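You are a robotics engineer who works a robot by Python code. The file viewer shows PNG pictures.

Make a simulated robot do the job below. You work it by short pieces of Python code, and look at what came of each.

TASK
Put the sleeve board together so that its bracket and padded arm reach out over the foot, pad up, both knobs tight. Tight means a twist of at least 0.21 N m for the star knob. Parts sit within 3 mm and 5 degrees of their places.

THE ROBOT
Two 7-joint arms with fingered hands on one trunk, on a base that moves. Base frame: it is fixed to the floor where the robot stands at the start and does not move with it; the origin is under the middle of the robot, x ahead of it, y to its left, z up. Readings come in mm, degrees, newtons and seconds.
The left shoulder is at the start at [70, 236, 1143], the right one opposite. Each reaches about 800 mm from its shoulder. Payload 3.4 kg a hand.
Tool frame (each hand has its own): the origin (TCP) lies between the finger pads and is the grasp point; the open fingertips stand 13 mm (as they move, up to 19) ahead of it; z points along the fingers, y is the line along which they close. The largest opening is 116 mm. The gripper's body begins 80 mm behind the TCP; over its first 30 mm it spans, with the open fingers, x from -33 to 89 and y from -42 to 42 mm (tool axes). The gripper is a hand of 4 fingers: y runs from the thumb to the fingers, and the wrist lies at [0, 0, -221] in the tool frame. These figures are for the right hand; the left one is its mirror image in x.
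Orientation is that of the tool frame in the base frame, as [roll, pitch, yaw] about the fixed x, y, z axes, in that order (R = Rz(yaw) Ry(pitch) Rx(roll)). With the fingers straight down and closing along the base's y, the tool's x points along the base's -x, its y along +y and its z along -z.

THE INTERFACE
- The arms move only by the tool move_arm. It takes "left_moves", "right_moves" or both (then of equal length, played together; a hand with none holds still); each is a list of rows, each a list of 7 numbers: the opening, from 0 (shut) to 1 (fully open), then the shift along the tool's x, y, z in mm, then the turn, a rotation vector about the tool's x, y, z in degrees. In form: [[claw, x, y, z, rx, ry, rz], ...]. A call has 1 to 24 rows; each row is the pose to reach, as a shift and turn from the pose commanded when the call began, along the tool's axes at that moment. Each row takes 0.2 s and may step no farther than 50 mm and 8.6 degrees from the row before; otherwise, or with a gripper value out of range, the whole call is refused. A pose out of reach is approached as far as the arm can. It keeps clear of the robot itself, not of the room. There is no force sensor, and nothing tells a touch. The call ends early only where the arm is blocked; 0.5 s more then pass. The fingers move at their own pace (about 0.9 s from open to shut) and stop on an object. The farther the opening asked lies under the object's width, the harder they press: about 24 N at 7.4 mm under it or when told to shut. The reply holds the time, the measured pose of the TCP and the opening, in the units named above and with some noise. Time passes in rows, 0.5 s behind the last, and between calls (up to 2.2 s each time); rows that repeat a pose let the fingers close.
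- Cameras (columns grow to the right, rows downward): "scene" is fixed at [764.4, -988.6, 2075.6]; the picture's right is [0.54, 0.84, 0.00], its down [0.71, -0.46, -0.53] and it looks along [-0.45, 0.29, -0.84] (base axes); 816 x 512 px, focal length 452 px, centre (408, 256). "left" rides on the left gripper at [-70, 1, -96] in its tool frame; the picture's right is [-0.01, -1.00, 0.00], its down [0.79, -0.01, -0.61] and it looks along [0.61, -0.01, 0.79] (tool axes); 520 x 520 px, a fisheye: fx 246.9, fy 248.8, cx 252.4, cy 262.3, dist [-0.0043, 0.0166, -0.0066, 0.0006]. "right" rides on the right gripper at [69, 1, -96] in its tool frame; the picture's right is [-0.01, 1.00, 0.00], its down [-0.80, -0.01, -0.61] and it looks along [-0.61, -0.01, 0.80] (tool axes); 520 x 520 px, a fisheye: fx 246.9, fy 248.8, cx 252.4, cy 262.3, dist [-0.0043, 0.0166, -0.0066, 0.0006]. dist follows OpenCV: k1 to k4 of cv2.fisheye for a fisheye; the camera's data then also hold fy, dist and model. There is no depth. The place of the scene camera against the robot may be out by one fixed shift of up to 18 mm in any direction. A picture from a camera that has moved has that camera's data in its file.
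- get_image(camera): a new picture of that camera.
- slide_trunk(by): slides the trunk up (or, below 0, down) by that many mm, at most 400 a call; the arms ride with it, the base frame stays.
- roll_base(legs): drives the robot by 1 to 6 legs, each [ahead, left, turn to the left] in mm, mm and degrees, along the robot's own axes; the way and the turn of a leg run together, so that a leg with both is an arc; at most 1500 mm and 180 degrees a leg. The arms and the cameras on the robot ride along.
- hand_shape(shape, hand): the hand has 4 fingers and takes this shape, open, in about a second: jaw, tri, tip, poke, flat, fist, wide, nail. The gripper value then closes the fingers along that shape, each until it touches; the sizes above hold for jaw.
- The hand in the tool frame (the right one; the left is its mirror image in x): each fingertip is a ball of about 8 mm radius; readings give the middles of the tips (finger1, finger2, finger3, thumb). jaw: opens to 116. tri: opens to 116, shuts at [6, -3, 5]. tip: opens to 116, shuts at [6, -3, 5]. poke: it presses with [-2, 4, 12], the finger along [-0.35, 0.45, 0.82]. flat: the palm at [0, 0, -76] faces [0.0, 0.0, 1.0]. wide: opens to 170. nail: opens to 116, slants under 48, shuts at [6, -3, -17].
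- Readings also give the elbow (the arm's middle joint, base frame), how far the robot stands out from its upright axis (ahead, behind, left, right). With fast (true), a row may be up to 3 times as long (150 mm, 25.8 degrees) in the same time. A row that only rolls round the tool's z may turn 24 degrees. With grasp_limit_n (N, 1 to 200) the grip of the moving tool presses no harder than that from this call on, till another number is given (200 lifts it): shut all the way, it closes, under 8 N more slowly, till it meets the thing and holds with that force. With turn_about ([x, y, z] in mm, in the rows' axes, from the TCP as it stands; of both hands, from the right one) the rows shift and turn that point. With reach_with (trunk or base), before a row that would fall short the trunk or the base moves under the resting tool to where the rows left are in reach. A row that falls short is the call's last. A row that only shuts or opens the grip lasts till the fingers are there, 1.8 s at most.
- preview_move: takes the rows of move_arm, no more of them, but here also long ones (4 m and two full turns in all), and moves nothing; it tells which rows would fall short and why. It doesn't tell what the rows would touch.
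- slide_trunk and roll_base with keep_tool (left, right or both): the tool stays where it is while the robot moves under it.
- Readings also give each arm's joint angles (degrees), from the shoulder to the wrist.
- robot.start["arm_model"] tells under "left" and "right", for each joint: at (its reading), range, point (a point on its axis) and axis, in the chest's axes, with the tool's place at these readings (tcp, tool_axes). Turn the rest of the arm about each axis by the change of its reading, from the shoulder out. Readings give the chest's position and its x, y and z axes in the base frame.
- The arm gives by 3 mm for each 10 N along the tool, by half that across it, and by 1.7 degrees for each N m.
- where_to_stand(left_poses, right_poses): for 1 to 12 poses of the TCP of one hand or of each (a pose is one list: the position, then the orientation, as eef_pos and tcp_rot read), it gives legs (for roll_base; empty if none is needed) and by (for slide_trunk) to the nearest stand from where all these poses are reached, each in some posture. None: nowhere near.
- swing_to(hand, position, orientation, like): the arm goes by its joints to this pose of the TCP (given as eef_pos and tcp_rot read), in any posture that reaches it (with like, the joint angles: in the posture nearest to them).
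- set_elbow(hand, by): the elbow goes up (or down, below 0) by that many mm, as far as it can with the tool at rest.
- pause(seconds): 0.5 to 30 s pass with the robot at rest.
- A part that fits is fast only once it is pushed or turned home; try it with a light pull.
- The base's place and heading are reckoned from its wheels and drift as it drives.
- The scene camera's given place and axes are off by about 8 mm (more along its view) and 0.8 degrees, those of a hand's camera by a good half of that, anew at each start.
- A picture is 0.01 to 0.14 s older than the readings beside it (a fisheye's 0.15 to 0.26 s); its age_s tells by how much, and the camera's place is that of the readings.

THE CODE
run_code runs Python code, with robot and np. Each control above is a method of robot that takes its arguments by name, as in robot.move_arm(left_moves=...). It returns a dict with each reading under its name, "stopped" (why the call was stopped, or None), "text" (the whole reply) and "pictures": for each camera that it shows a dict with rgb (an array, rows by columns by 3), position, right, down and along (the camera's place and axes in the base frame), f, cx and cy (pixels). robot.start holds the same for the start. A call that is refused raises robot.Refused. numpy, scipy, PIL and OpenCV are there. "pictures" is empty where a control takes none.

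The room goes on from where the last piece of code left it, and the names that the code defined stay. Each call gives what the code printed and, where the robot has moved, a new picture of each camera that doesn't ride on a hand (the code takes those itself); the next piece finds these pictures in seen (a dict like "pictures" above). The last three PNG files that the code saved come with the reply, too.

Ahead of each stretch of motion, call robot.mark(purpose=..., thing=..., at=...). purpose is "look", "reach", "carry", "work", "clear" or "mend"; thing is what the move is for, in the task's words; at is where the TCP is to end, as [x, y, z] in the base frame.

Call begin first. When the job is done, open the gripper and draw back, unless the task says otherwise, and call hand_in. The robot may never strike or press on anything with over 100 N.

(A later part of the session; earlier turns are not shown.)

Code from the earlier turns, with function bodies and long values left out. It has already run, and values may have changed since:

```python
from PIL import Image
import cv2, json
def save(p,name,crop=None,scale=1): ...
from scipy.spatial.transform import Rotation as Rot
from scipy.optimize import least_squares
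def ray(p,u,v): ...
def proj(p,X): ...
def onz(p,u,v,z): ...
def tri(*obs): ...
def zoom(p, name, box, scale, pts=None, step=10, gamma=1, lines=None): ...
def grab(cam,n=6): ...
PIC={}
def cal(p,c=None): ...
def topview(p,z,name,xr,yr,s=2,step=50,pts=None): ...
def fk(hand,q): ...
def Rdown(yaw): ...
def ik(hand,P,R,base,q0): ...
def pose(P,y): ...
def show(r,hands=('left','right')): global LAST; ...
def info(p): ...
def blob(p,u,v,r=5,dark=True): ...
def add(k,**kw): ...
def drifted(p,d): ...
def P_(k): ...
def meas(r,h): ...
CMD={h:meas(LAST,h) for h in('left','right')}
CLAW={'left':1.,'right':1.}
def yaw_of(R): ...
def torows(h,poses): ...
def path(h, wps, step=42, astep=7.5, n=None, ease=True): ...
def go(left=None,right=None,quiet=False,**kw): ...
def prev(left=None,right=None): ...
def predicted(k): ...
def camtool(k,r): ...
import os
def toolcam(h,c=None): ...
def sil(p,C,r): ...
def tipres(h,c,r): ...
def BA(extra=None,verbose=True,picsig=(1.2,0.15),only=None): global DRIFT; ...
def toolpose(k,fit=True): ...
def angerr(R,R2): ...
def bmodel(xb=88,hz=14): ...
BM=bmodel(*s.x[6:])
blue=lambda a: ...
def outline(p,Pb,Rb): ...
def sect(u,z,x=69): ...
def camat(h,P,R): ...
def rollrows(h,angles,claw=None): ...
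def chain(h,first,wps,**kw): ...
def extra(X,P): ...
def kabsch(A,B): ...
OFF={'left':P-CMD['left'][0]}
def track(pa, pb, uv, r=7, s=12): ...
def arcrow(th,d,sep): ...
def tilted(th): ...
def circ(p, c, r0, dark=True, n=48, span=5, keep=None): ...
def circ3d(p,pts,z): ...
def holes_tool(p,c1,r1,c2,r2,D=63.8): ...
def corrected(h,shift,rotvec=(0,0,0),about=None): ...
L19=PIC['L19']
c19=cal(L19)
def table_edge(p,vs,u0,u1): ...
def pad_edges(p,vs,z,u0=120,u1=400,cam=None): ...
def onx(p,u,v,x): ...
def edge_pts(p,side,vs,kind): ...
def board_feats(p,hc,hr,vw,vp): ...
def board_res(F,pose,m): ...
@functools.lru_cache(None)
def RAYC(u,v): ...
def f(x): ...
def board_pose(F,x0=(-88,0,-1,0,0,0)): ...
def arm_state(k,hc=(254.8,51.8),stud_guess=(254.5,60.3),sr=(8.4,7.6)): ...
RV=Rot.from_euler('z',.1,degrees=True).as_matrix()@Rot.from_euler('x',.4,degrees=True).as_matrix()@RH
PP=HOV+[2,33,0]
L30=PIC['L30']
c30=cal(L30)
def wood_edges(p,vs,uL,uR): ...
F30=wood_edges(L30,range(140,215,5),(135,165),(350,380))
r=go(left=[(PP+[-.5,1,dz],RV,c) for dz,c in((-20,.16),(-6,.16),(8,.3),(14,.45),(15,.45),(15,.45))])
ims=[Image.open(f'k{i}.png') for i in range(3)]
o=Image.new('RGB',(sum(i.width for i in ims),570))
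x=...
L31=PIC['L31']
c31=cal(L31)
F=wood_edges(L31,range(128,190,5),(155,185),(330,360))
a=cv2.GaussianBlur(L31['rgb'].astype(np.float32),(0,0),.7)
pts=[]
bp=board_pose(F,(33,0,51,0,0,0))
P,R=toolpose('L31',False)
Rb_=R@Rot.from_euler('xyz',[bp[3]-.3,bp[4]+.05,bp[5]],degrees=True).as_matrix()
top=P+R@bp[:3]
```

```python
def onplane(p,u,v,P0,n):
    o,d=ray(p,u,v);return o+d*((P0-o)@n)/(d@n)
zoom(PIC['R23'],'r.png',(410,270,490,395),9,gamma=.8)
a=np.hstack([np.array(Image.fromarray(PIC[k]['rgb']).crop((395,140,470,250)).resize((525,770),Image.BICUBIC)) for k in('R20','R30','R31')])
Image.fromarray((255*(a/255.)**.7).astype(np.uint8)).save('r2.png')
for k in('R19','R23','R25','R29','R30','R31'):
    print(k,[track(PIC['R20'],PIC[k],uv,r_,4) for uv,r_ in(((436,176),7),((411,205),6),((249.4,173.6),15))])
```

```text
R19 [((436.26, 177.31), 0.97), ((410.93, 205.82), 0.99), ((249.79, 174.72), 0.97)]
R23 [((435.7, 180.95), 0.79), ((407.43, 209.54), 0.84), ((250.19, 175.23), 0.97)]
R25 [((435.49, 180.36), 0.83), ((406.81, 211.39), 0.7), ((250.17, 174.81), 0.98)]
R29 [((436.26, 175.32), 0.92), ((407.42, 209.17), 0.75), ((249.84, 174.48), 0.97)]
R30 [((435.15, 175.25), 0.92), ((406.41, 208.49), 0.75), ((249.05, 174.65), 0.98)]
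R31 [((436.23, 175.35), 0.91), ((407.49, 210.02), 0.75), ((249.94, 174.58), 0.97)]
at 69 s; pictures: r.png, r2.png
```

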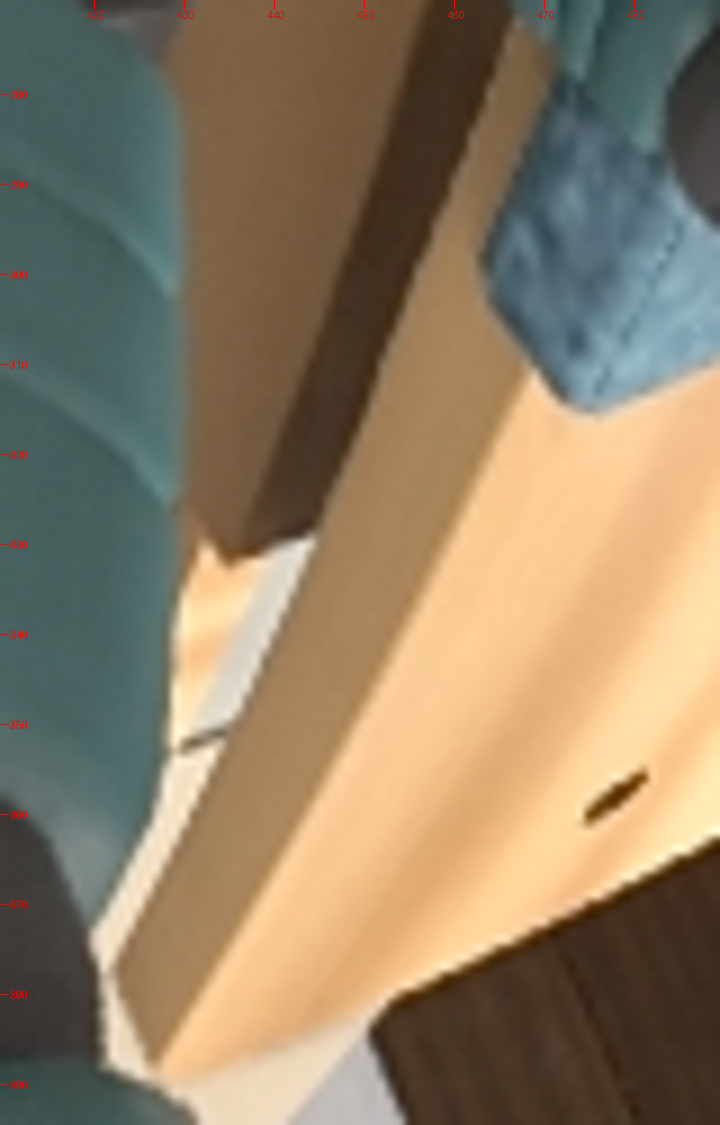

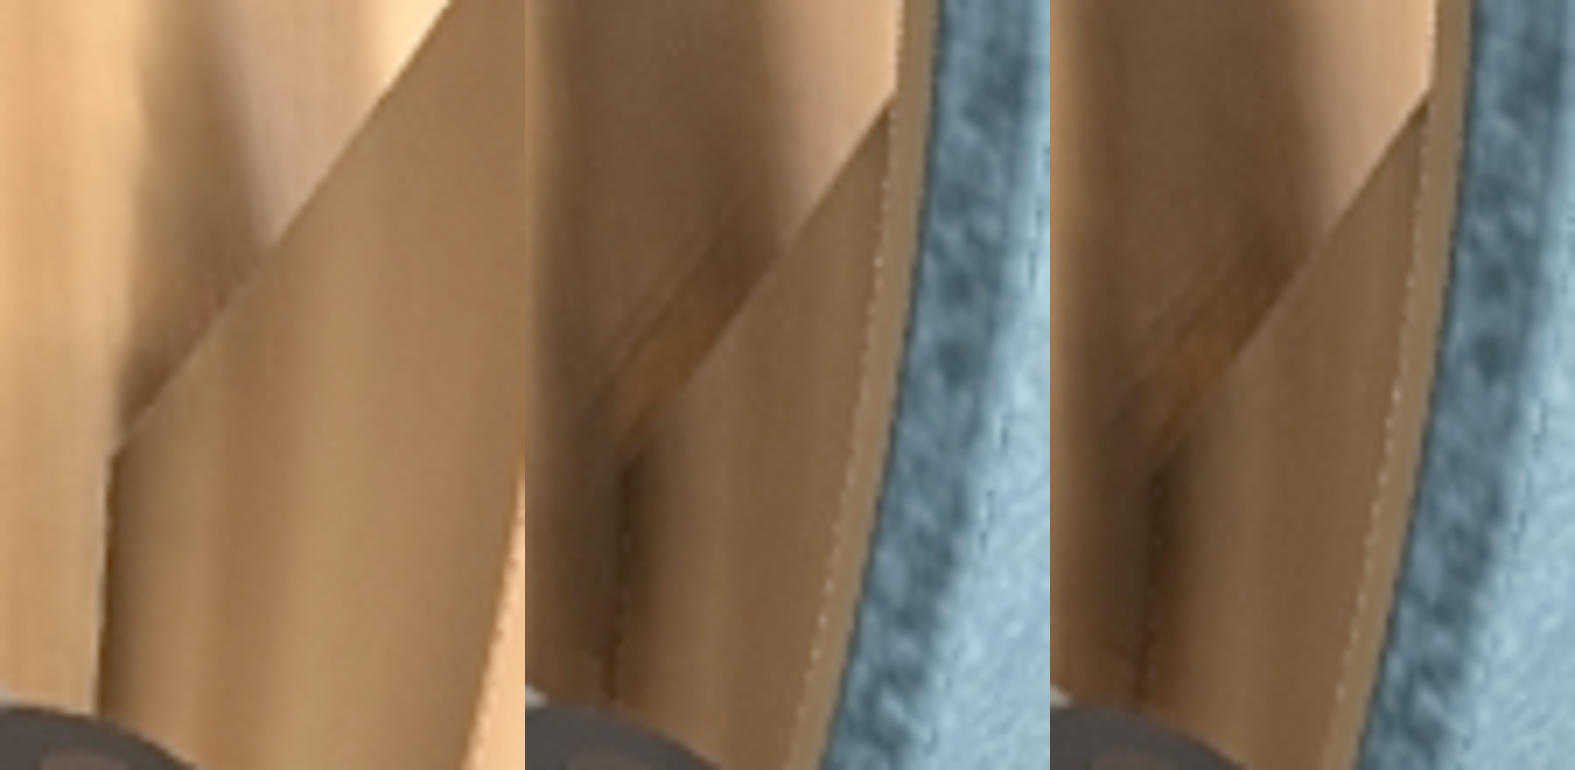

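```python
cR=P_('R7')
def zline(c,xy,uv):
    o,d=ray(c,*uv);t=((np.array(xy)-o[:2])@d[:2])/(d[:2]@d[:2]);return round((o+t*d)[2],1)
for n,tip0,b0,tip1,b1 in(('B',(486,292.2),(468.9,271.2),(485.3,292.7),(478.1,283)),('A',(465,333.3),(453.2,314.3),(464.4,333.7),(459.9,326.5))):
    x0=onz(cR,*tip0,924.3)[:2];x1=onz(cR,*tip1,924.3)[:2];print(n,x0,x1,'bracket top',zline(cR,x0,b0),'board top',zline(cR,x1,b1))
n=np.array([np.cos(np.radians(-4)),np.sin(np.radians(-4)),0]);P0=np.array([608.3,-378.2,0])+55*n
for uv in((468,310.5),(459.7,325.5),(451.3,342),(440,363),(445,328.5),(439.3,340),(434.3,351),(452,311),(457.5,295)):
    print(uv,onplane(cR,*uv,P0,n))
# the bracket's top as seated, from the left camera
ob19={'TNL':(287.3,62.3),'TNR':(223.3,62),'TFR':(234.3,310.5),'TFL':(272.3,311),'h1':(255.5,98.5),'h2':(254.7,190.3)}
def f(x):
    R=Rot.from_euler('xyz',x[3:6],degrees=True).as_matrix()
    return np.r_[np.concatenate([proj(c19,x[:3]+R@BM[n])-uv for n,uv in ob19.items()]),x[3]*2]
s=least_squares(f,[614,-315,895,0,0,-93]);print(s.x,s.fun.round(1))
zoom(L19,'l.png',(215,285,295,345),10,gamma=1.5)
zoom(grab('scene',1),'s.png',(440,300,620,430),7)
```

```text
B [ 609.78 -379.96] [ 610.6  -379.71] bracket top 895.4 board top 911.9
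A [ 614.61 -318.95] [ 615.35 -318.67] bracket top 897.1 board top 914.2
(468, 310.5) [ 661.08 -411.84  950.02]
(459.7, 325.5) [ 662.32 -394.13  949.19]
(451.3, 342) [ 663.81 -372.86  949.48]
(440, 363) [ 666.11 -339.99  950.43]
(445, 328.5) [ 663.7  -374.33  936.74]
(439.3, 340) [ 664.9  -357.21  936.52]
(434.3, 351) [ 666.12 -339.85  937.15]
(452, 311) [ 662.22 -395.52  936.03]
(457.5, 295) [ 661.07 -412.    935.21]
[ 614.6  -314.79  896.22    0.03   -0.24  -93.52] [ 0.3  0.2  0.  -0.1 -0.2  0.2  0.4 -0.2 -0.3 -0.1 -0.2 -0.   0.1]
at 69 s; pictures: l.png, s.png
```

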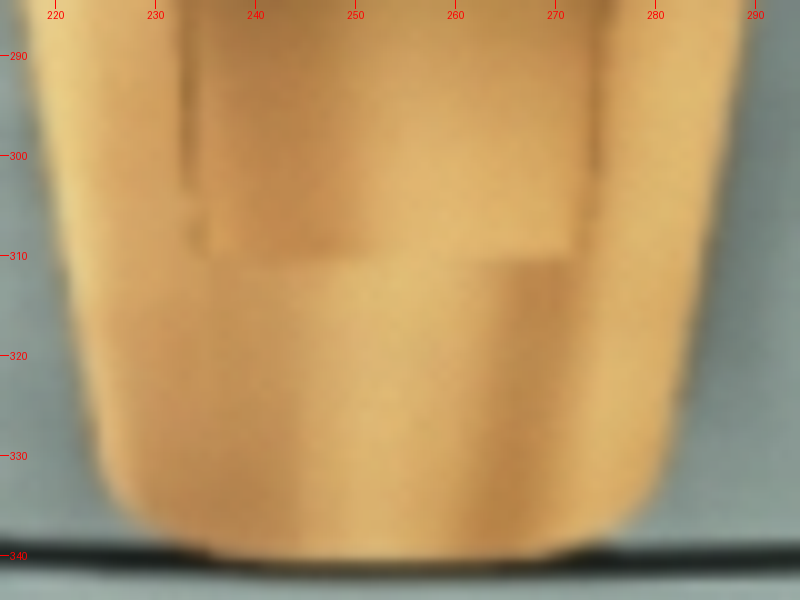

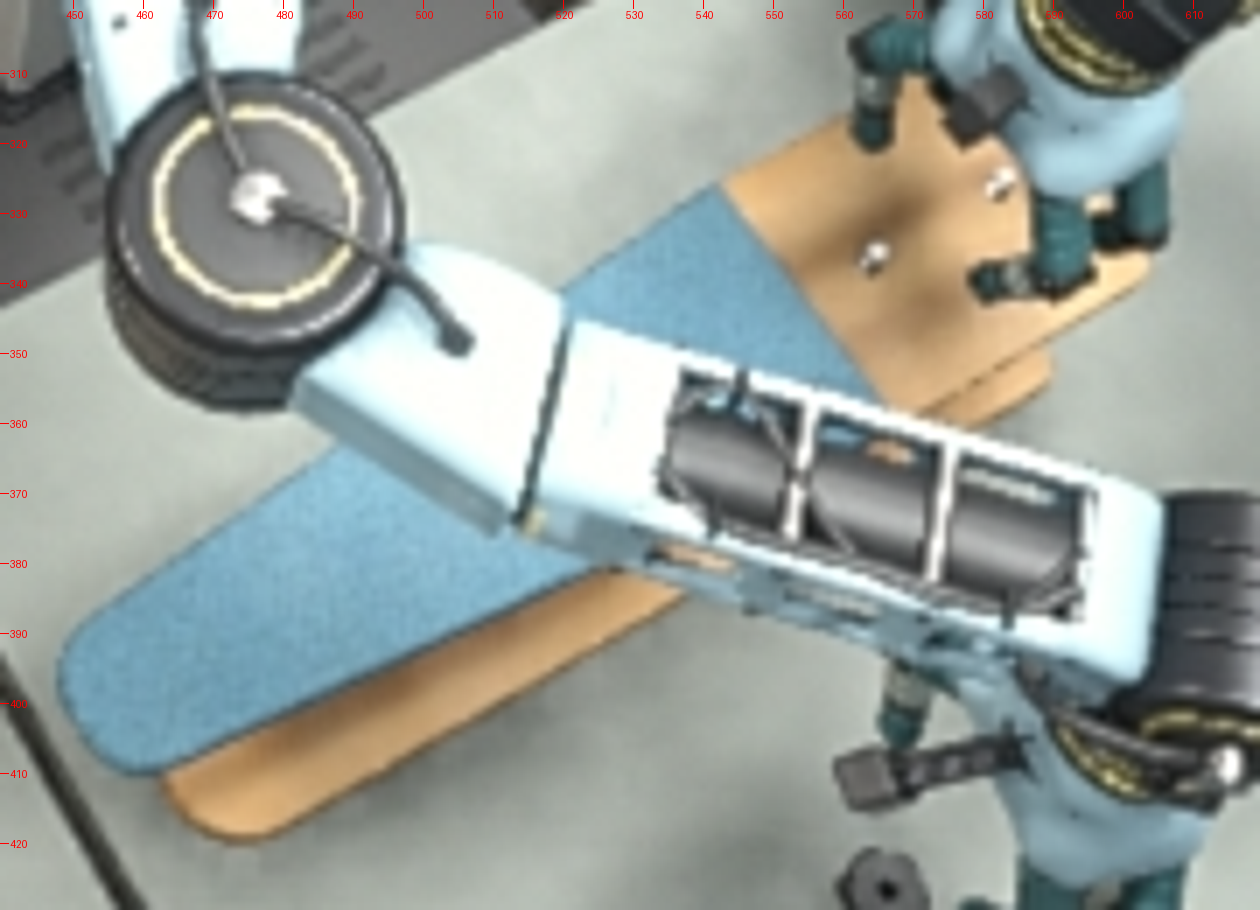

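```python
R31=PIC['R31'];c=cal(R31);P,R=toolpose('R31',False);print(P,yaw_of(R),P-CMD['right'][0])
k2=onz(c,*blob(R31,249.8,173.6,7),798.2);print('k2',k2)
robot.mark(purpose='reach',thing='star knob (front)',at=[float(k2[0]),float(k2[1]),795])
r=robot.hand_shape(shape='tri',hand='right');show(r,['right']);print(r['right_fingertips']);CLAW['right']=1.
P0,R0_=CMD['right']
p=path('right',[(P0+[0,0,-75],R0_,.42)],step=25);p=[(a,b,.42) for a,b,c_ in p];p+=[p[-1]]
r=go(right=p);print(r['right_fingertips'])
PIC['R32']=grab('right',1);save(PIC['R32'],'r.png',None,2)
```

```text
[ 786.27 -490.11  928.92] 69.98838098689727 [-0.73 -2.11 -1.08]
k2 [ 788.85 -490.92  798.2 ]
t 69.6 stopped: None base [204.6, -312.1, 0.2] chest [209.9, -311.6, 1164.5]
  right [787.8, -488.8, 928.7] [180.0, 0.3, -110.0] open 115.5 q [83.8, 29.5, -82.0, 68.6, 83.3, -92.3, -121.3]
[[18.8, 65.0, 4.3], [-18.8, 65.0, 5.3], [-19.1, -65.2, 4.5], [18.4, -65.3, 5.2]]
t 71.4 stopped: None base [204.6, -312.1, 0.2] chest [209.8, -311.6, 1164.5]
  right [787.4, -487.7, 853.5] [180.0, 0.2, -110.0] open 47.4 q [76.5, 27.9, -83.6, 65.2, 79.3, -84.7, -122.8]
   err right [ 0.4  0.3 -1.5] [ 0.19 -0.07 -0.  ]
[[19.1, 31.8, 4.8], [-18.2, 31.9, 4.2], [-18.9, -32.3, 4.3], [18.9, -32.4, 4.4]]
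at 71 s; pictures: scene, r.png
```

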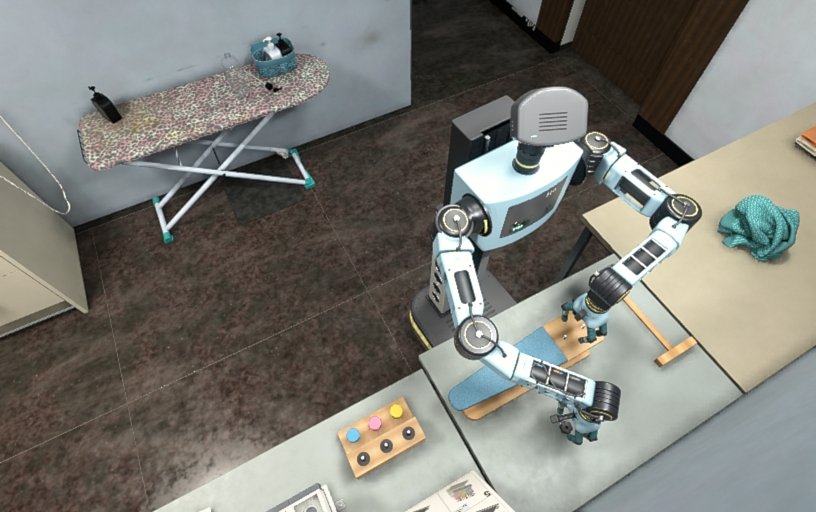

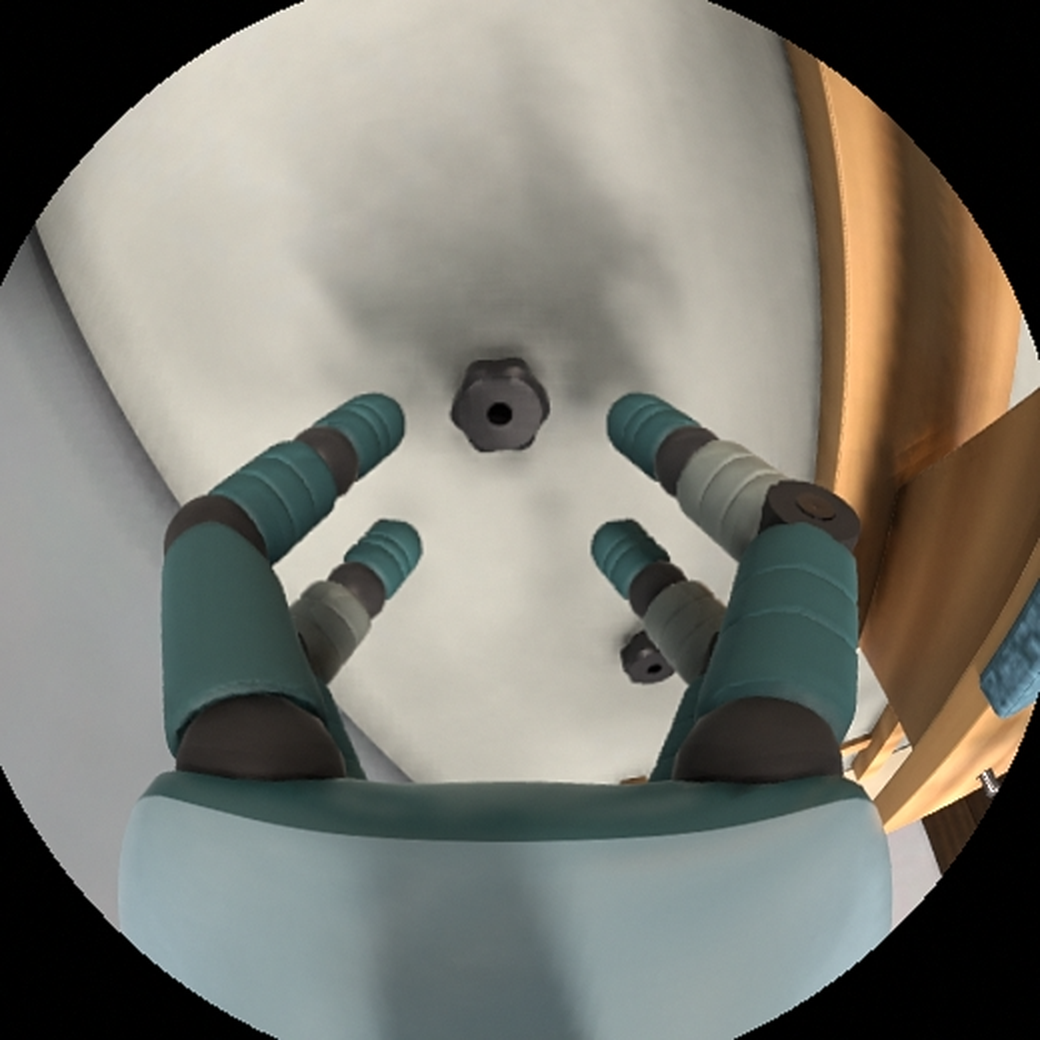

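```python
def knob_outline(p,cam,zt,center,rr=(12,22),thr=None):
    # radial outline of the dark knob, unwrapped on the plane z=zt; returns radii by azimuth
    g=cv2.GaussianBlur(p['rgb'].astype(np.float32).mean(2),(0,0),.5);az=np.radians(np.arange(0,360,4));out=[]
    rs=np.arange(rr[0],rr[1],.1)
    for a in az:
        uv=proj(cam,np.c_[center[0]+rs*np.cos(a),center[1]+rs*np.sin(a),np.full(len(rs),zt)]).astype(np.float32)
        s=cv2.remap(g,uv[None,:,0],uv[None,:,1],cv2.INTER_LINEAR)[0];d=np.convolve(np.gradient(s),np.ones(5)/5,'same');out.append(rs[d[3:-3].argmax()+3])
    return az,np.array(out)
def lobe_phase(p,cam,zt,center,half=75):
    az,r=knob_outline(p,cam,zt,center)
    a0=np.arctan2(center[1]-cam['position'][1],center[0]-cam['position'][0]);m=np.abs((az-a0+np.pi)%(2*np.pi)-np.pi)<np.radians(half)
    A=np.c_[np.ones(m.sum()),np.cos(az[m]-a0),np.sin(az[m]-a0),np.cos(6*az[m]),np.sin(6*az[m])];k=np.linalg.lstsq(A,r[m],rcond=None)[0]
    return np.degrees(np.arctan2(k[4],k[3]))/6%60,np.hypot(k[3],k[4]),r[m].min(),r[m].max()
R32=PIC['R32'];c=cal(R32);P,R=toolpose('R32',False);OFF['right']=P-CMD['right'][0];print(P,OFF['right'])
e=circ(R32,(249.3,206.3),(6.2,5.6),span=2.5);k2c,_=circ3d(c,e,798.2);print('k2',k2c)
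print('k2 lobes',lobe_phase(R32,c,796.5,k2c[:2],100))
for k,uv in(('L31',(383.5,149.7)),('L18',(449,138.6)),('L1',(227,81.5))):
    cc=cal(PIC[k]);q=onz(cc,*blob(PIC[k],*uv,6),798.2);print(k,q,lobe_phase(PIC[k],cc,796.5,q[:2],100))
edge=np.array([[633.5,-291,896],[632,-315,896],[628,-379,896]])
for y in(70,74,78):
    print(y,proj(camat('right',(789,-491,803),Rdown(y)),edge).round(0).tolist())
zoom(R32,'r.png',(410,370,520,480),6,gamma=.7)
```

```text
[ 787.18 -489.24  853.85] [ 0.18 -1.24 -1.15]
k2 [ 789.23 -489.57    4.18]
k2 lobes (44.36435139808768, 0.9843926381180749, 14.499999999999991, 16.999999999999982)
L31 [ 761.35 -327.88  798.2 ] (39.56163227756073, 0.995466316441462, 14.399999999999991, 17.19999999999998)
L18 [ 760.64 -327.37  798.2 ] (39.525417777214074, 0.6912903297027789, 14.399999999999991, 16.799999999999983)
L1 [ 758.5 -326.2  798.2] (41.254941040050014, 0.5944013103048225, 15.299999999999988, 17.59999999999998)
70 [[481.0, 432.0], [492.0, 425.0], [531.0, 398.0]]
74 [[465.0, 441.0], [477.0, 434.0], [517.0, 409.0]]
78 [[450.0, 448.0], [462.0, 442.0], [502.0, 419.0]]
at 71 s; pictures: r.png
```

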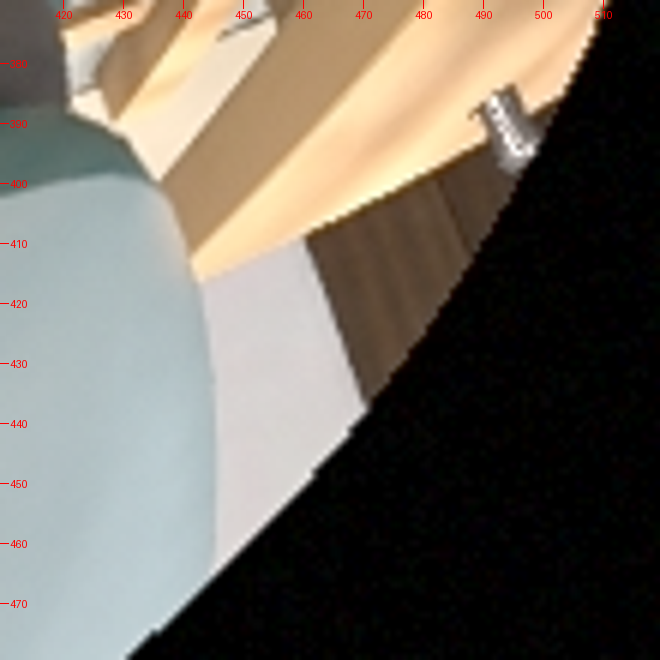

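```python
def refine_line(p,a,b,n=25,w=3.5,ch=0):
    g=cv2.GaussianBlur(p['rgb'][...,ch].astype(np.float32),(0,0),.6);a=np.array(a,float);b=np.array(b,float);t=(b-a)/np.linalg.norm(b-a);nn=np.array([-t[1],t[0]]);out=[]
    for s in np.linspace(0,1,n):
        rr=np.arange(-w,w,.1);q=(a+(b-a)*s+rr[:,None]*nn).astype(np.float32);v=cv2.remap(g,q[None,:,0],q[None,:,1],cv2.INTER_CUBIC)[0]
        d=np.abs(np.convolve(np.gradient(v),np.ones(7)/7,'same'));out.append(q[d[3:-3].argmax()+3])
    return np.array(out,float)
c=cal(R32);n=np.array([np.cos(np.radians(-4.1)),np.sin(np.radians(-4.1)),0]);P0=np.array([610,-378.5,0])+55*n
e1=np.vstack([refine_line(R32,(442,411),(477,372),20),refine_line(R32,(477,372),(494,353),10)])
Q=np.array([onplane(c,u,v,P0,n) for u,v in e1]);k=np.polyfit(Q[:,1],Q[:,2],1);print(Q[::3].round(1).tolist(),'slope',np.degrees(k[0]),np.polyval(k,[-315,-379]))
e2=refine_line(R32,(437,398),(456,376),12);Q=np.array([onplane(c,u,v,P0,n) for u,v in e2]);print(Q[::3].round(1).tolist())
zoom(R32,'r.png',(410,280,520,430),8,gamma=.7,pts=np.vstack([e1,e2]))
```

```text
[[670.2, -307.5, 911.4], [669.1, -323.4, 911.1], [668.1, -337.9, 911.0], [667.1, -350.6, 910.4], [666.3, -362.4, 910.2], [665.5, -373.4, 910.3], [664.8, -383.4, 910.1], [664.3, -389.8, 910.3], [663.7, -398.7, 910.0], [663.1, -406.9, 909.6]] slope 0.7097835607303365 [911.07 910.28]
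[[670.3, -306.9, 897.0], [669.2, -322.0, 896.6], [668.2, -335.7, 896.4], [667.3, -348.2, 896.1]]
at 71 s; pictures: r.png
```

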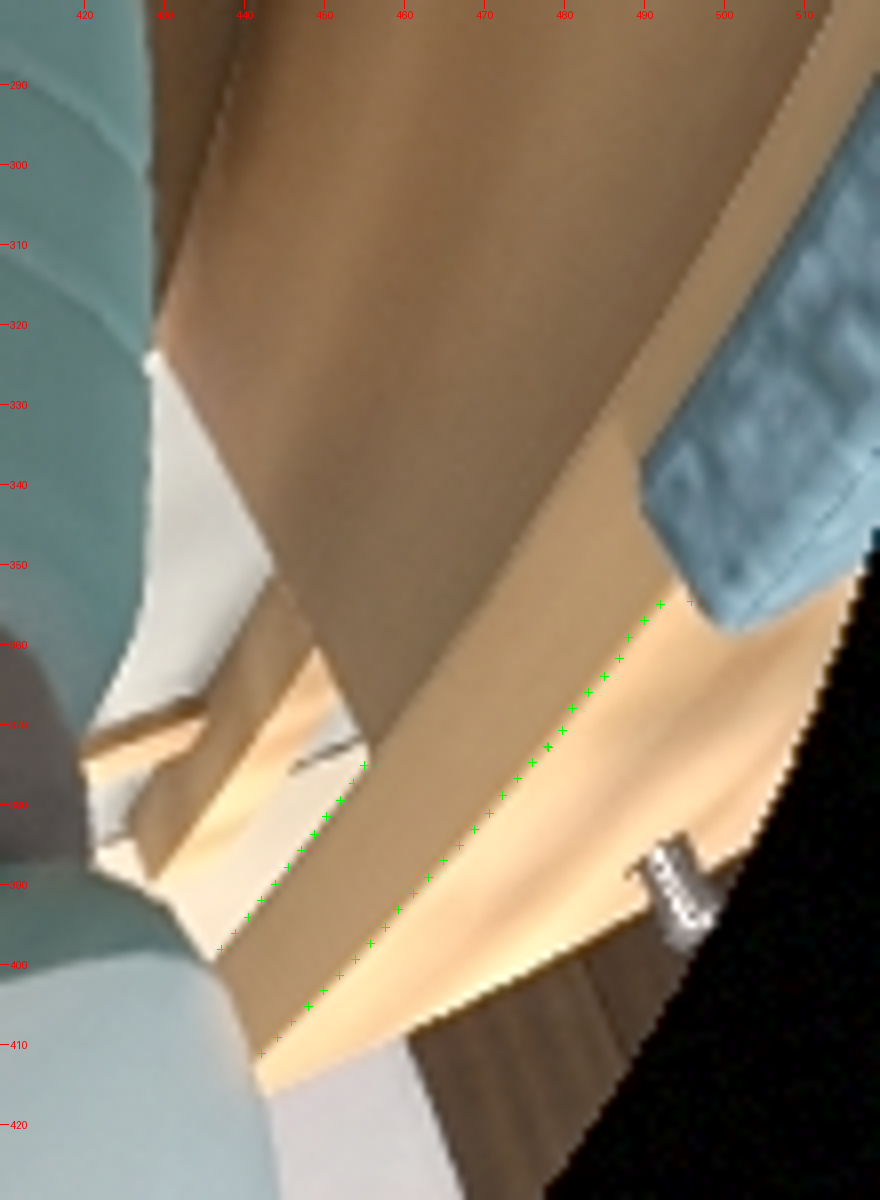

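```python
GR=np.array([789.2,-489.6,796.])-OFF['right']
P,R=toolpose('L31',False);OFF['left']=P-CMD['left'][0];print(OFF['left'])
GL=np.array([761.1,-327.7,796.])-OFF['left']
pl=path('left',[((700,-335,958),92,.42),((GL[0]-3,GL[1],900),98,.36),(GL+[0,0,25],99.8,.36),(GL,99.8,.36)],step=38);pl=[(a,b,.36) for a,b,c_ in pl];pl+=[pl[-1]]
pr=path('right',[(GR+[0,0,18],101,.36),(GR,104.4,.36)],n=len(pl)-1);pr=[(a,b,.36) for a,b,c_ in pr]
for a,b,c_ in pl: print(a.round(0),end=' ')
prev(pl,pr+[pr[-1]])
robot.mark(purpose='reach',thing='both star knobs',at=GL.tolist())
r=go(left=pl,right=pr);print(r['left_fingertips'],r['right_fingertips'])
PIC['L33']=grab('left',1);PIC['R33']=grab('right',1)
Image.fromarray(np.hstack([PIC['L33']['rgb'][130:390,120:390],PIC['R33']['rgb'][130:390,120:390]])).resize((1620,780),Image.BICUBIC).point(lambda x:255*(x/255)**.7).save('l.png')
```

```text
[0.26 0.07 0.04]
[ 629. -344.  962.] [ 663. -340.  961.] [ 698. -335.  958.] [ 729. -331.  944.] [ 752. -328.  917.] [ 759. -328.  883.] [ 760. -328.  848.] [ 761. -328.  813.] [ 761. -328.  796.] [ 761. -328.  796.] every row is in reach
left fingertips at the last pose, as now bent (base frame): [[726.0, -315.0, 792.0], [732.0, -353.0, 791.0], [799.0, -341.0, 791.0], [793.0, -304.0, 792.0]]
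right fingertips at the last pose, as now bent (base frame): [[763.0, -515.0, 792.0], [753.0, -478.0, 792.0], [815.0, -462.0, 792.0], [825.0, -499.0, 792.0]]
t 74.2 stopped: None base [204.6, -312.1, 0.2] chest [211.6, -311.7, 1168.0]
  left [762.3, -329.0, 795.4] [179.9, 0.3, -80.2] open 40.9 q [74.3, -7.5, -93.6, 36.9, -98.5, 76.8, 55.6]
  right [787.8, -489.0, 796.4] [-179.9, 0.2, -75.7] open 42.1 q [72.4, 24.9, -87.3, 58.9, 78.6, -77.5, -159.4]
   err left [ 1.5 -1.2 -0.6] [0.28 0.15 0.  ]
   err right [-1.2 -0.6 -0.8] [ 0.22 -0.05 -0.1 ]
[[-18.7, 29.1, 4.7], [19.5, 28.2, 5.7], [19.0, -29.2, 5.3], [-18.8, -28.5, 3.7]] [[18.6, 29.8, 5.2], [-18.9, 28.7, 3.7], [-19.0, -28.9, 3.5], [19.9, -28.7, 5.2]]
at 74 s; pictures: scene, l.png
```

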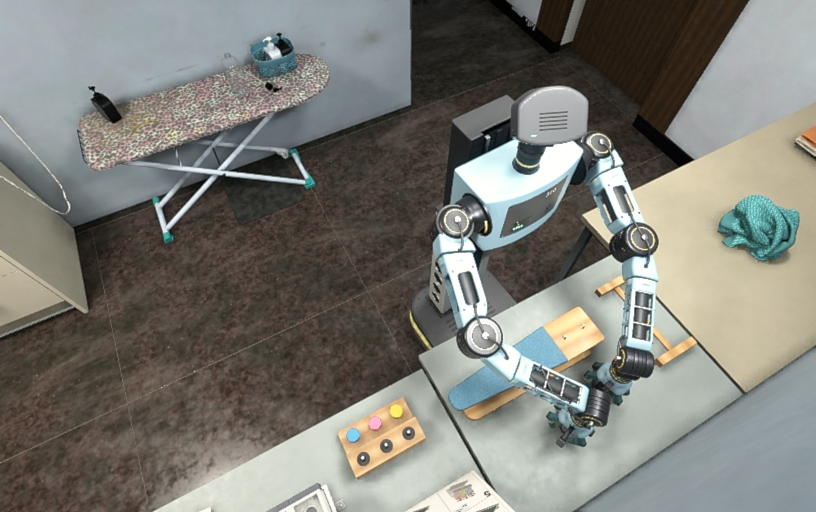

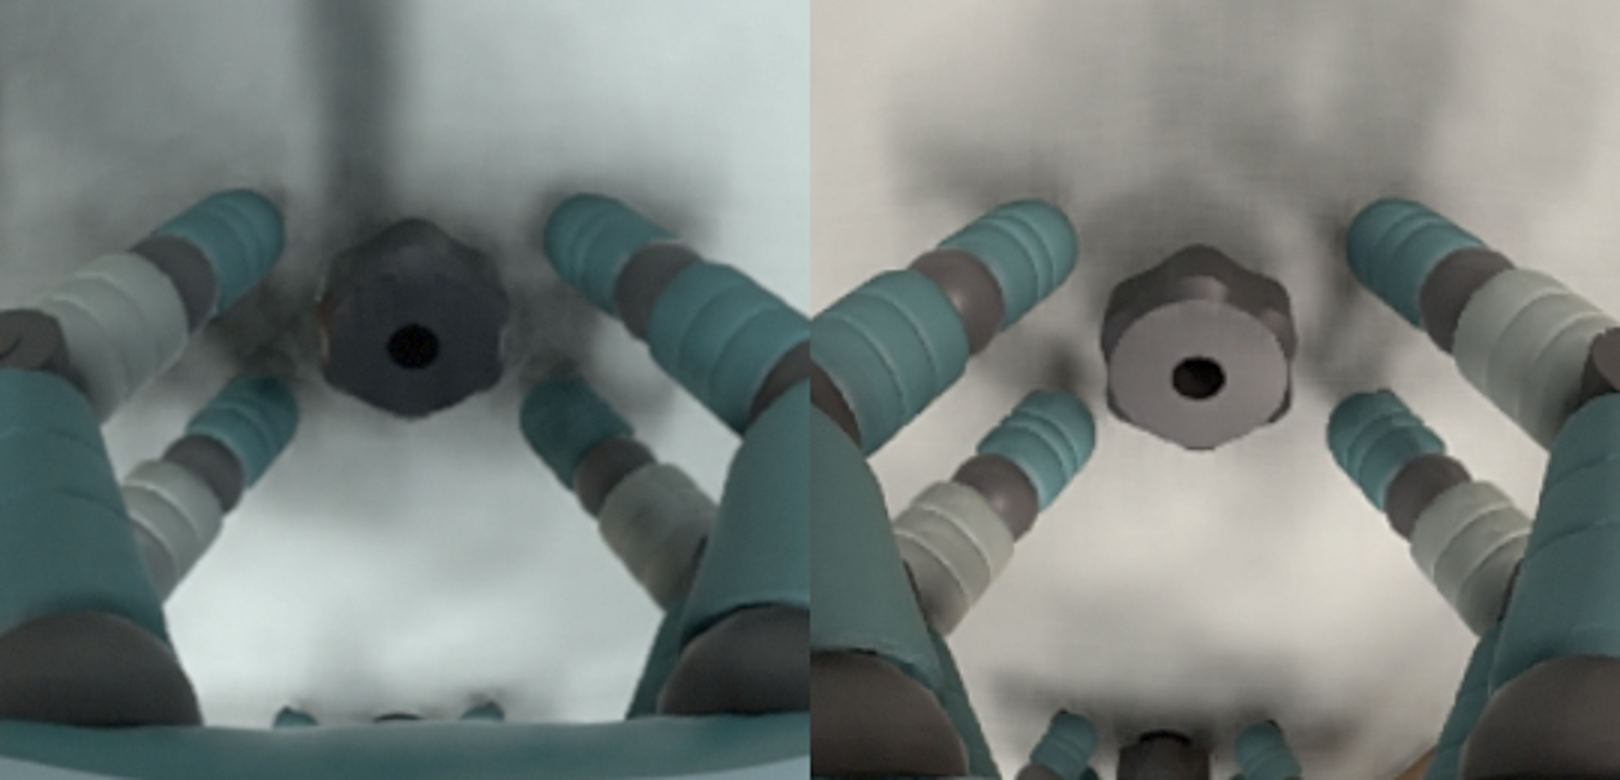

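```python
def knob_tool(k,guess,z=None,R0=4.15):
    p=PIC[k];t=toolcam(p['cam']);e=circ(p,guess,(8.7,7.2),span=2.6)
    if z is None: z=toolpose(k,False)[0][2]-798.2
    a,er=circ3d(t,e,z);return np.array([a[0],a[1],z]),a[2],e.mean(0)
kl,rl,ul=knob_tool('L33',(257.5,245.3));kr,rr_,ur=knob_tool('R33',(249.2,255.7));print(kl,rl,ul,kr,rr_,ur)
Pl,Rl=CMD['left'];Pr,Rr=CMD['right']
Pl=Pl+Rl@[kl[0]*.8,kl[1]*.8,0];Pr=Pr+Rr@[kr[0]*.8,kr[1]*.8,0]
r=go(left=[(Pl,Rl,.36),(Pl,Rl,0.)],right=[(Pr,Rr,.36),(Pr,Rr,0.)],grasp_limit_n=10);print(r['left_fingertips'],r['right_fingertips'])
PIC['L34']=grab('left',1);PIC['R34']=grab('right',1)
def two(a,b,name='l.png'):
    Image.fromarray(np.hstack([PIC[a]['rgb'][130:390,120:390],PIC[b]['rgb'][130:390,120:390]])).resize((1620,780),Image.BICUBIC).point(lambda x:255*(x/255)**.6).save(name)
two('L34','R34')
```

```text
[-2.59 -1.11 -2.33] 4.261410372238801 [257.43 245.27] [ 0.38 -1.64 -1.27] 4.234862487155678 [249.12 255.66]
t 77.4 stopped: None base [204.6, -312.1, 0.2] chest [211.7, -311.6, 1168.0]
  left [761.3, -327.3, 796.4] [179.9, 0.3, -80.2] open 6.2 q [74.3, -7.0, -93.6, 37.5, -98.5, 76.8, 55.7]
  right [789.4, -488.8, 798.0] [-179.9, 0.2, -75.7] open 7.9 q [72.5, 24.4, -87.2, 58.1, 78.6, -77.6, -159.7]
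   err left [-0.1 -1.7  0.4] [0.28 0.15 0.  ]
   err right [-1.  -0.5  0.8] [ 0.22 -0.05 -0.1 ]
[[-19.2, 2.7, 0.8], [19.4, 9.8, 3.2], [19.4, -12.3, 4.3], [-18.7, -4.2, 2.0]] [[19.0, 4.6, 2.5], [-18.8, 8.9, 2.1], [-18.8, -12.8, 4.2], [19.1, -4.7, 1.5]]
at 77 s; pictures: scene, l.png
```

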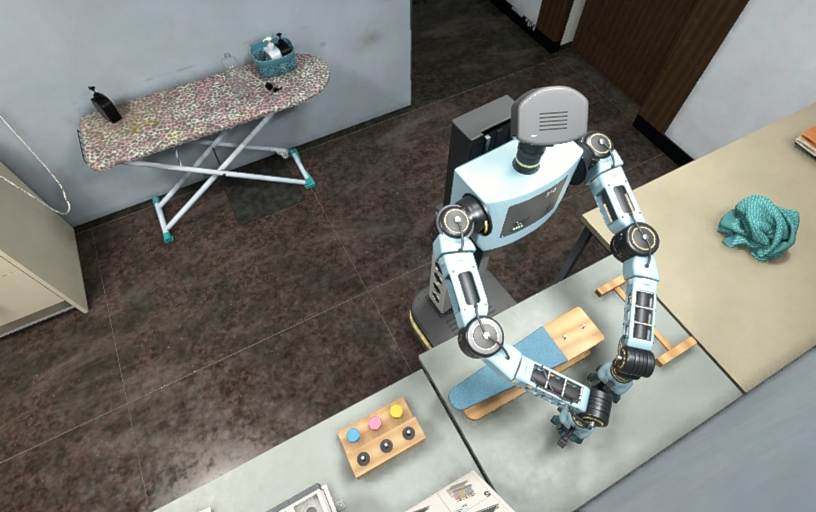

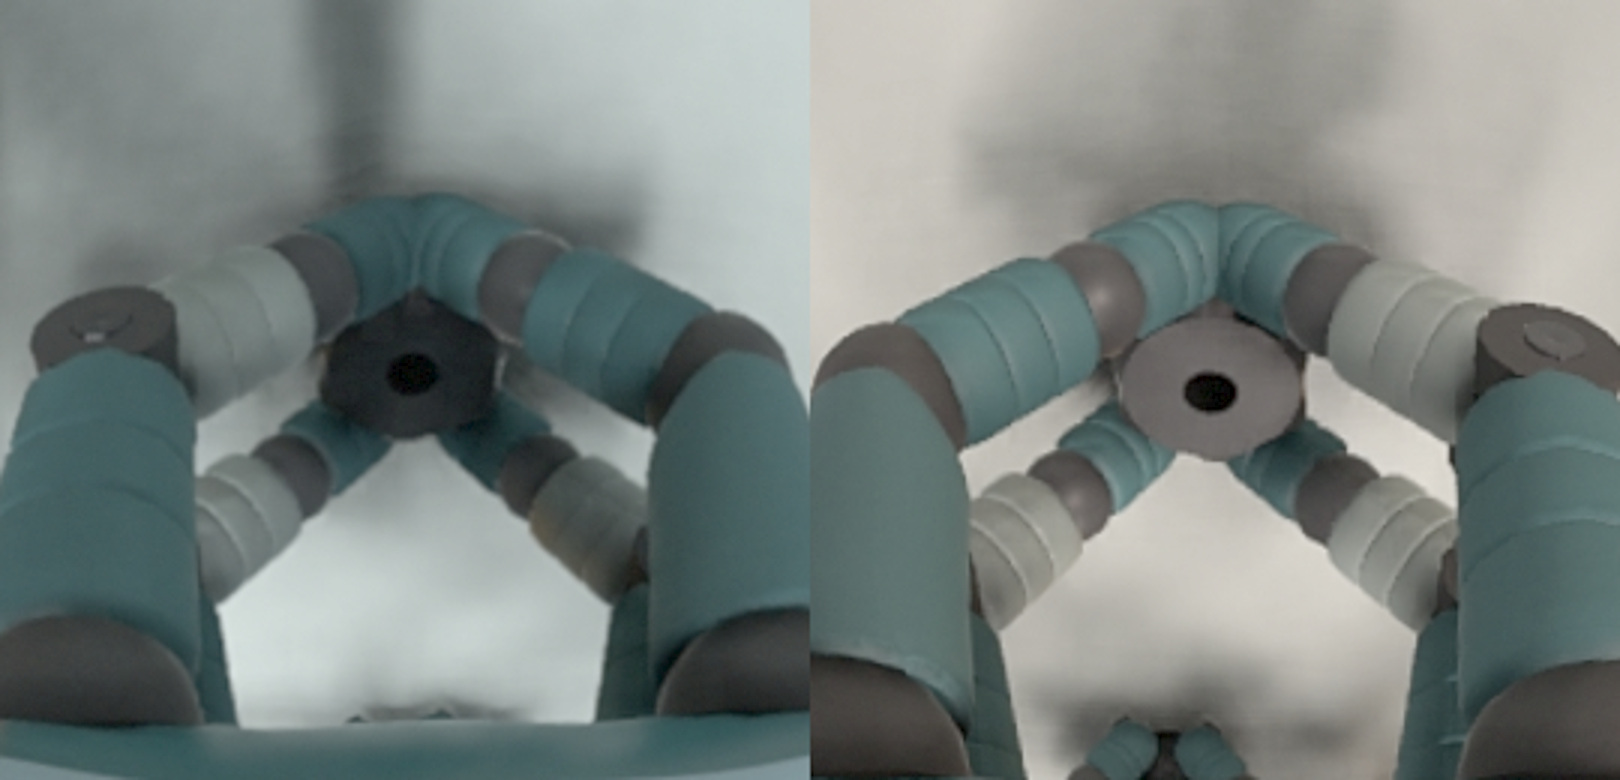

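```python
print(knob_tool('L34',(257.5,254.7)),knob_tool('R34',(253.5,260.7)))
robot.mark(purpose='carry',thing='both star knobs',at=(Pl+[0,0,12]).tolist())
r=go(left=[(Pl+[0,0,dz],Rl,0.) for dz in(3,9,12,12)],right=[(Pr+[0,0,dz],Rr,0.) for dz in(3,9,12,12)]);print(r['left_fingertips'],r['right_fingertips'])
PIC['L35']=grab('left',1);PIC['R35']=grab('right',1)
print(knob_tool('L35',(257.5,254.7),-2.3),knob_tool('R35',(253.5,260.7),-1.3))
zoom(PIC['L35'],'l.png',(205,185,310,300),9,gamma=.45);zoom(PIC['R35'],'r.png',(200,185,305,300),9,gamma=.55)
```

```text
(array([ 2.55, -0.98, -2.61]), 4.29783081080148, array([257.23, 254.49])) (array([-3.38,  0.25,  0.05]), 4.280999768329323, array([253.3 , 260.51]))
t 78.6 stopped: None base [204.6, -312.1, 0.2] chest [211.8, -311.5, 1168.0]
  left [763.2, -326.4, 807.3] [179.9, 0.3, -80.2] open 6.2 q [75.6, -5.6, -93.2, 40.2, -98.3, 78.0, 56.9]
  right [790.4, -488.0, 808.5] [-179.9, 0.2, -75.7] open 7.8 q [73.5, 25.1, -86.7, 59.5, 78.8, -79.0, -159.1]
   err left [ 1.8 -0.8 -0.7] [0.28 0.15 0.  ]
   err right [ 0.   0.3 -0.7] [ 0.22 -0.05 -0.1 ]
[[-19.2, 2.7, 0.8], [19.4, 9.8, 3.2], [19.4, -12.3, 4.3], [-18.7, -4.2, 2.0]] [[19.0, 4.6, 2.5], [-18.8, 8.9, 2.1], [-18.8, -12.8, 4.2], [19.4, -2.9, 1.6]]
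(array([ 2.76, -1.02, -2.3 ]), 4.314380751335453, array([257.27, 254.49])) (array([-2.51,  0.28, -1.3 ]), 4.245376974216621, array([253.32, 260.63]))
at 79 s; pictures: scene, l.png, r.png
```

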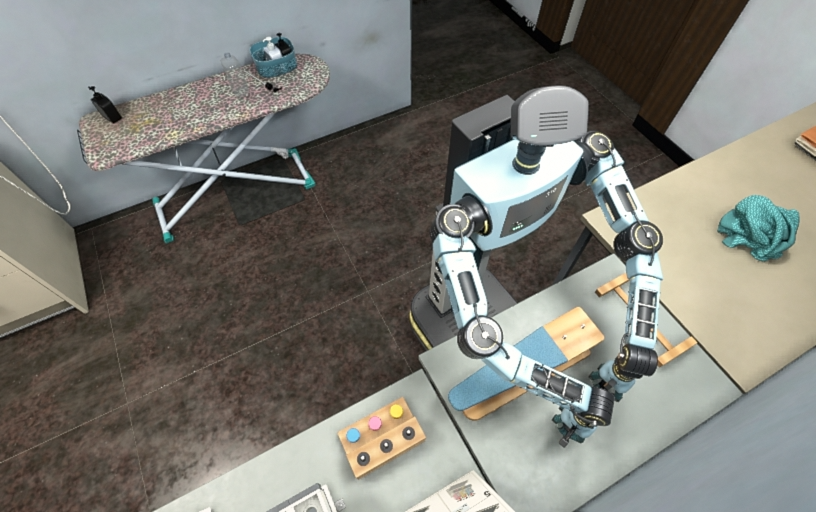

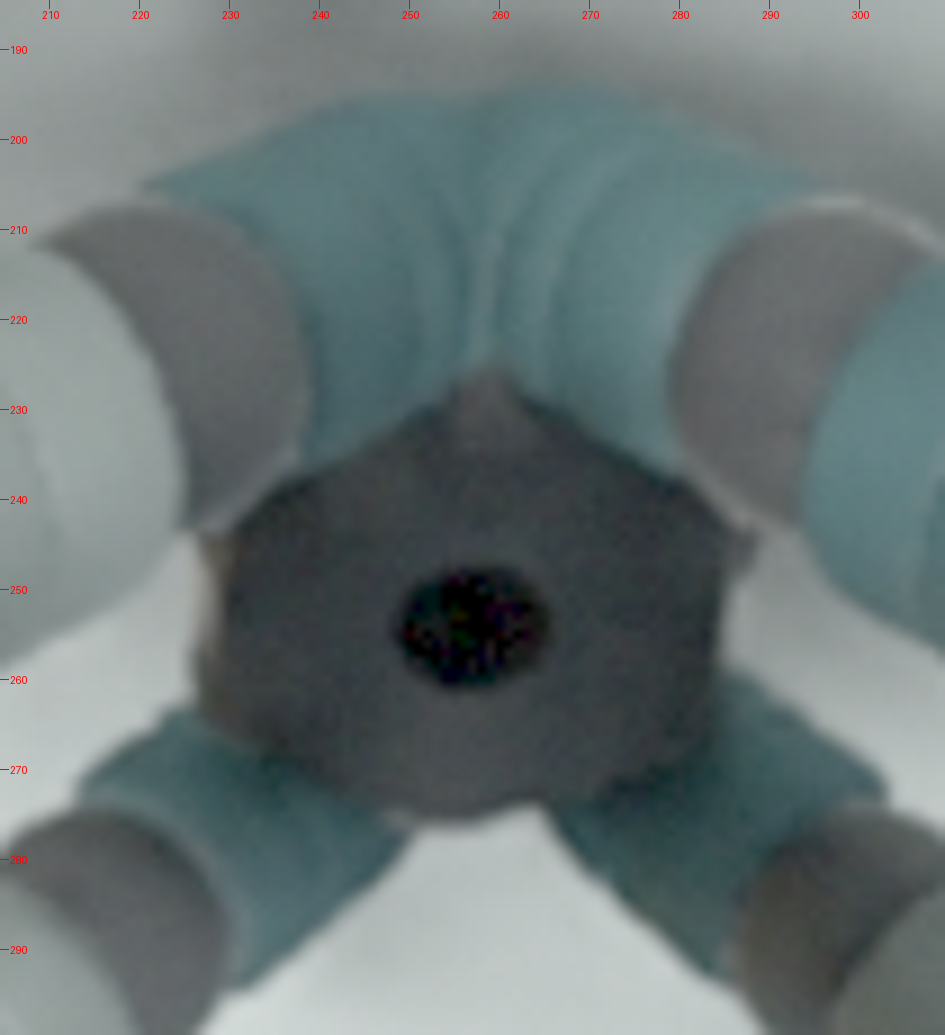

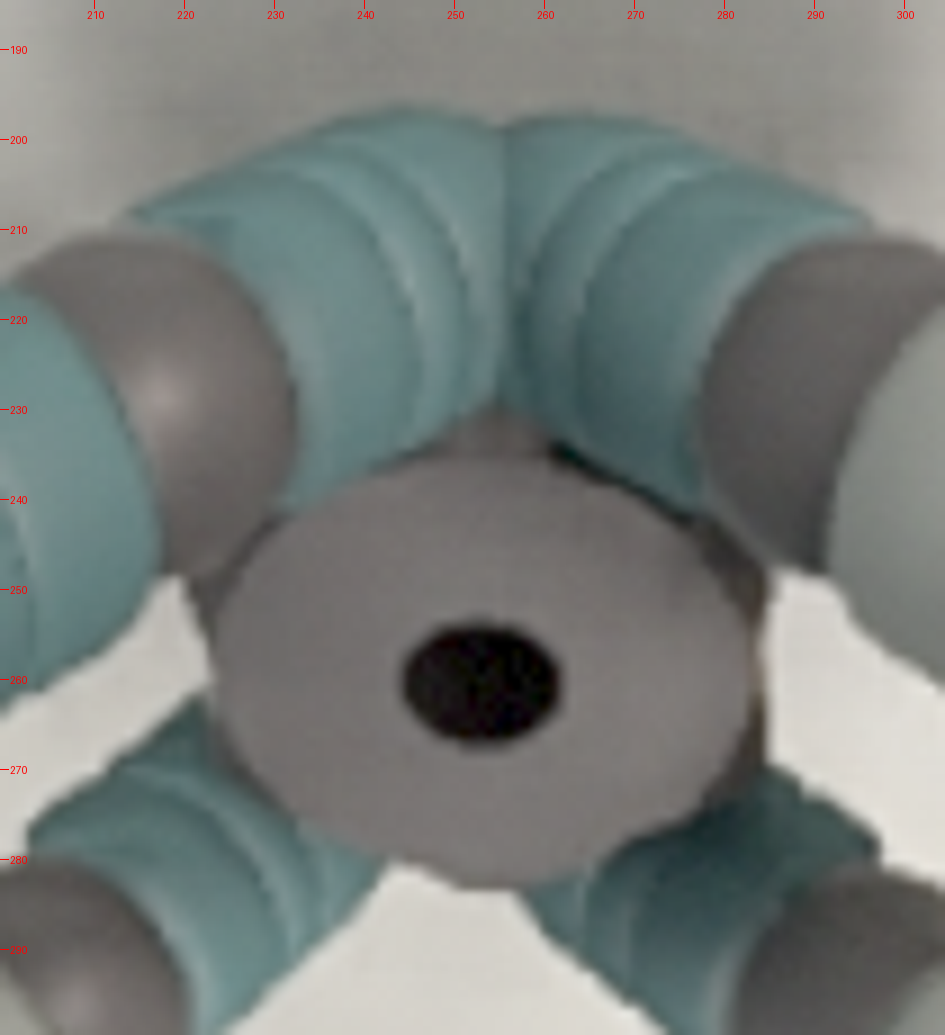

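```python
print('knob bottom in tool',onx(toolcam('left'),257.5,202.7,-2.59-17),onx(toolcam('right'),249.5,211.3,.38+17))
sA=onz(c31,255,165.3,924.3);sB=onz(c31,254.6,256.5,924.3);print(sA,sB,np.linalg.norm(sA-sB))
YL=164.
T=np.array([sA[0]+48,sA[1]-6,962.])
p=path('left',[((Pl[0]-3,Pl[1],900),118,0),((725,-325,956),145,0),(T,YL,0)],step=36,astep=8);p+=[p[-1]]
for a,b,c_ in p: print(a.round(0),end=' ')
prev(left=p)
robot.mark(purpose='carry',thing='star knob (rear)',at=[float(sA[0]),float(sA[1]),941])
r=go(left=p);print(r['left_fingertips'])
PIC['L36']=grab('left',1);print(knob_tool('L36',(257.5,254.7),-2.3))
P,R=toolpose('L36',False);print(P,yaw_of(R),angerr(R,Rdown(yaw_of(R))));print(proj(cal(PIC['L36']),[sA,sB]))
save(PIC['L36'],'l.png',None,2)
zoom(PIC['L36'],'l2.png',(110,100,290,190),8,gamma=.7)
```

```text
knob bottom in tool [-19.59  -1.13   9.54] [17.38 -1.33 11.28]
[ 613.59 -315.24  924.3 ] [ 609.67 -379.05  924.3 ] 63.9274673431187
[ 761. -326.  825.] [ 761. -326.  858.] [ 759. -326.  891.] [ 756. -326.  914.] [ 748. -325.  934.] [ 738. -325.  948.] [ 724. -325.  956.] [ 705. -324.  960.] [ 677. -322.  962.] [ 662. -321.  962.] [ 662. -321.  962.] every row is in reach
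left fingertips at the last pose, as now bent (base frame): [[644.0, -320.0, 961.0], [679.0, -337.0, 959.0], [685.0, -316.0, 958.0], [646.0, -313.0, 960.0]]
t 81.6 stopped: None base [204.6, -312.1, 0.2] chest [211.6, -311.4, 1167.6]
  left [661.8, -320.6, 963.2] [-179.8, 0.2, -16.2] open 6.0 q [86.8, 13.2, -82.9, 87.8, -93.5, 96.4, 147.9]
   err left [0.2 0.6 1.2] [ 0.25  0.14 -0.2 ]
[[-18.7, 4.5, 1.3], [19.0, 9.1, 3.4], [18.6, -11.6, 3.9], [-18.7, -4.2, 2.0]]
(array([ 2.8 , -0.49, -2.3 ]), 4.257119208345765, array([256.79, 254.53]))
[ 661.71 -321.84  963.28] 163.80970097393683 [0.21 0.22 0.  ]
[[242.05 135.82]
 [140.62 166.08]]
at 82 s; pictures: scene, l.png, l2.png
```

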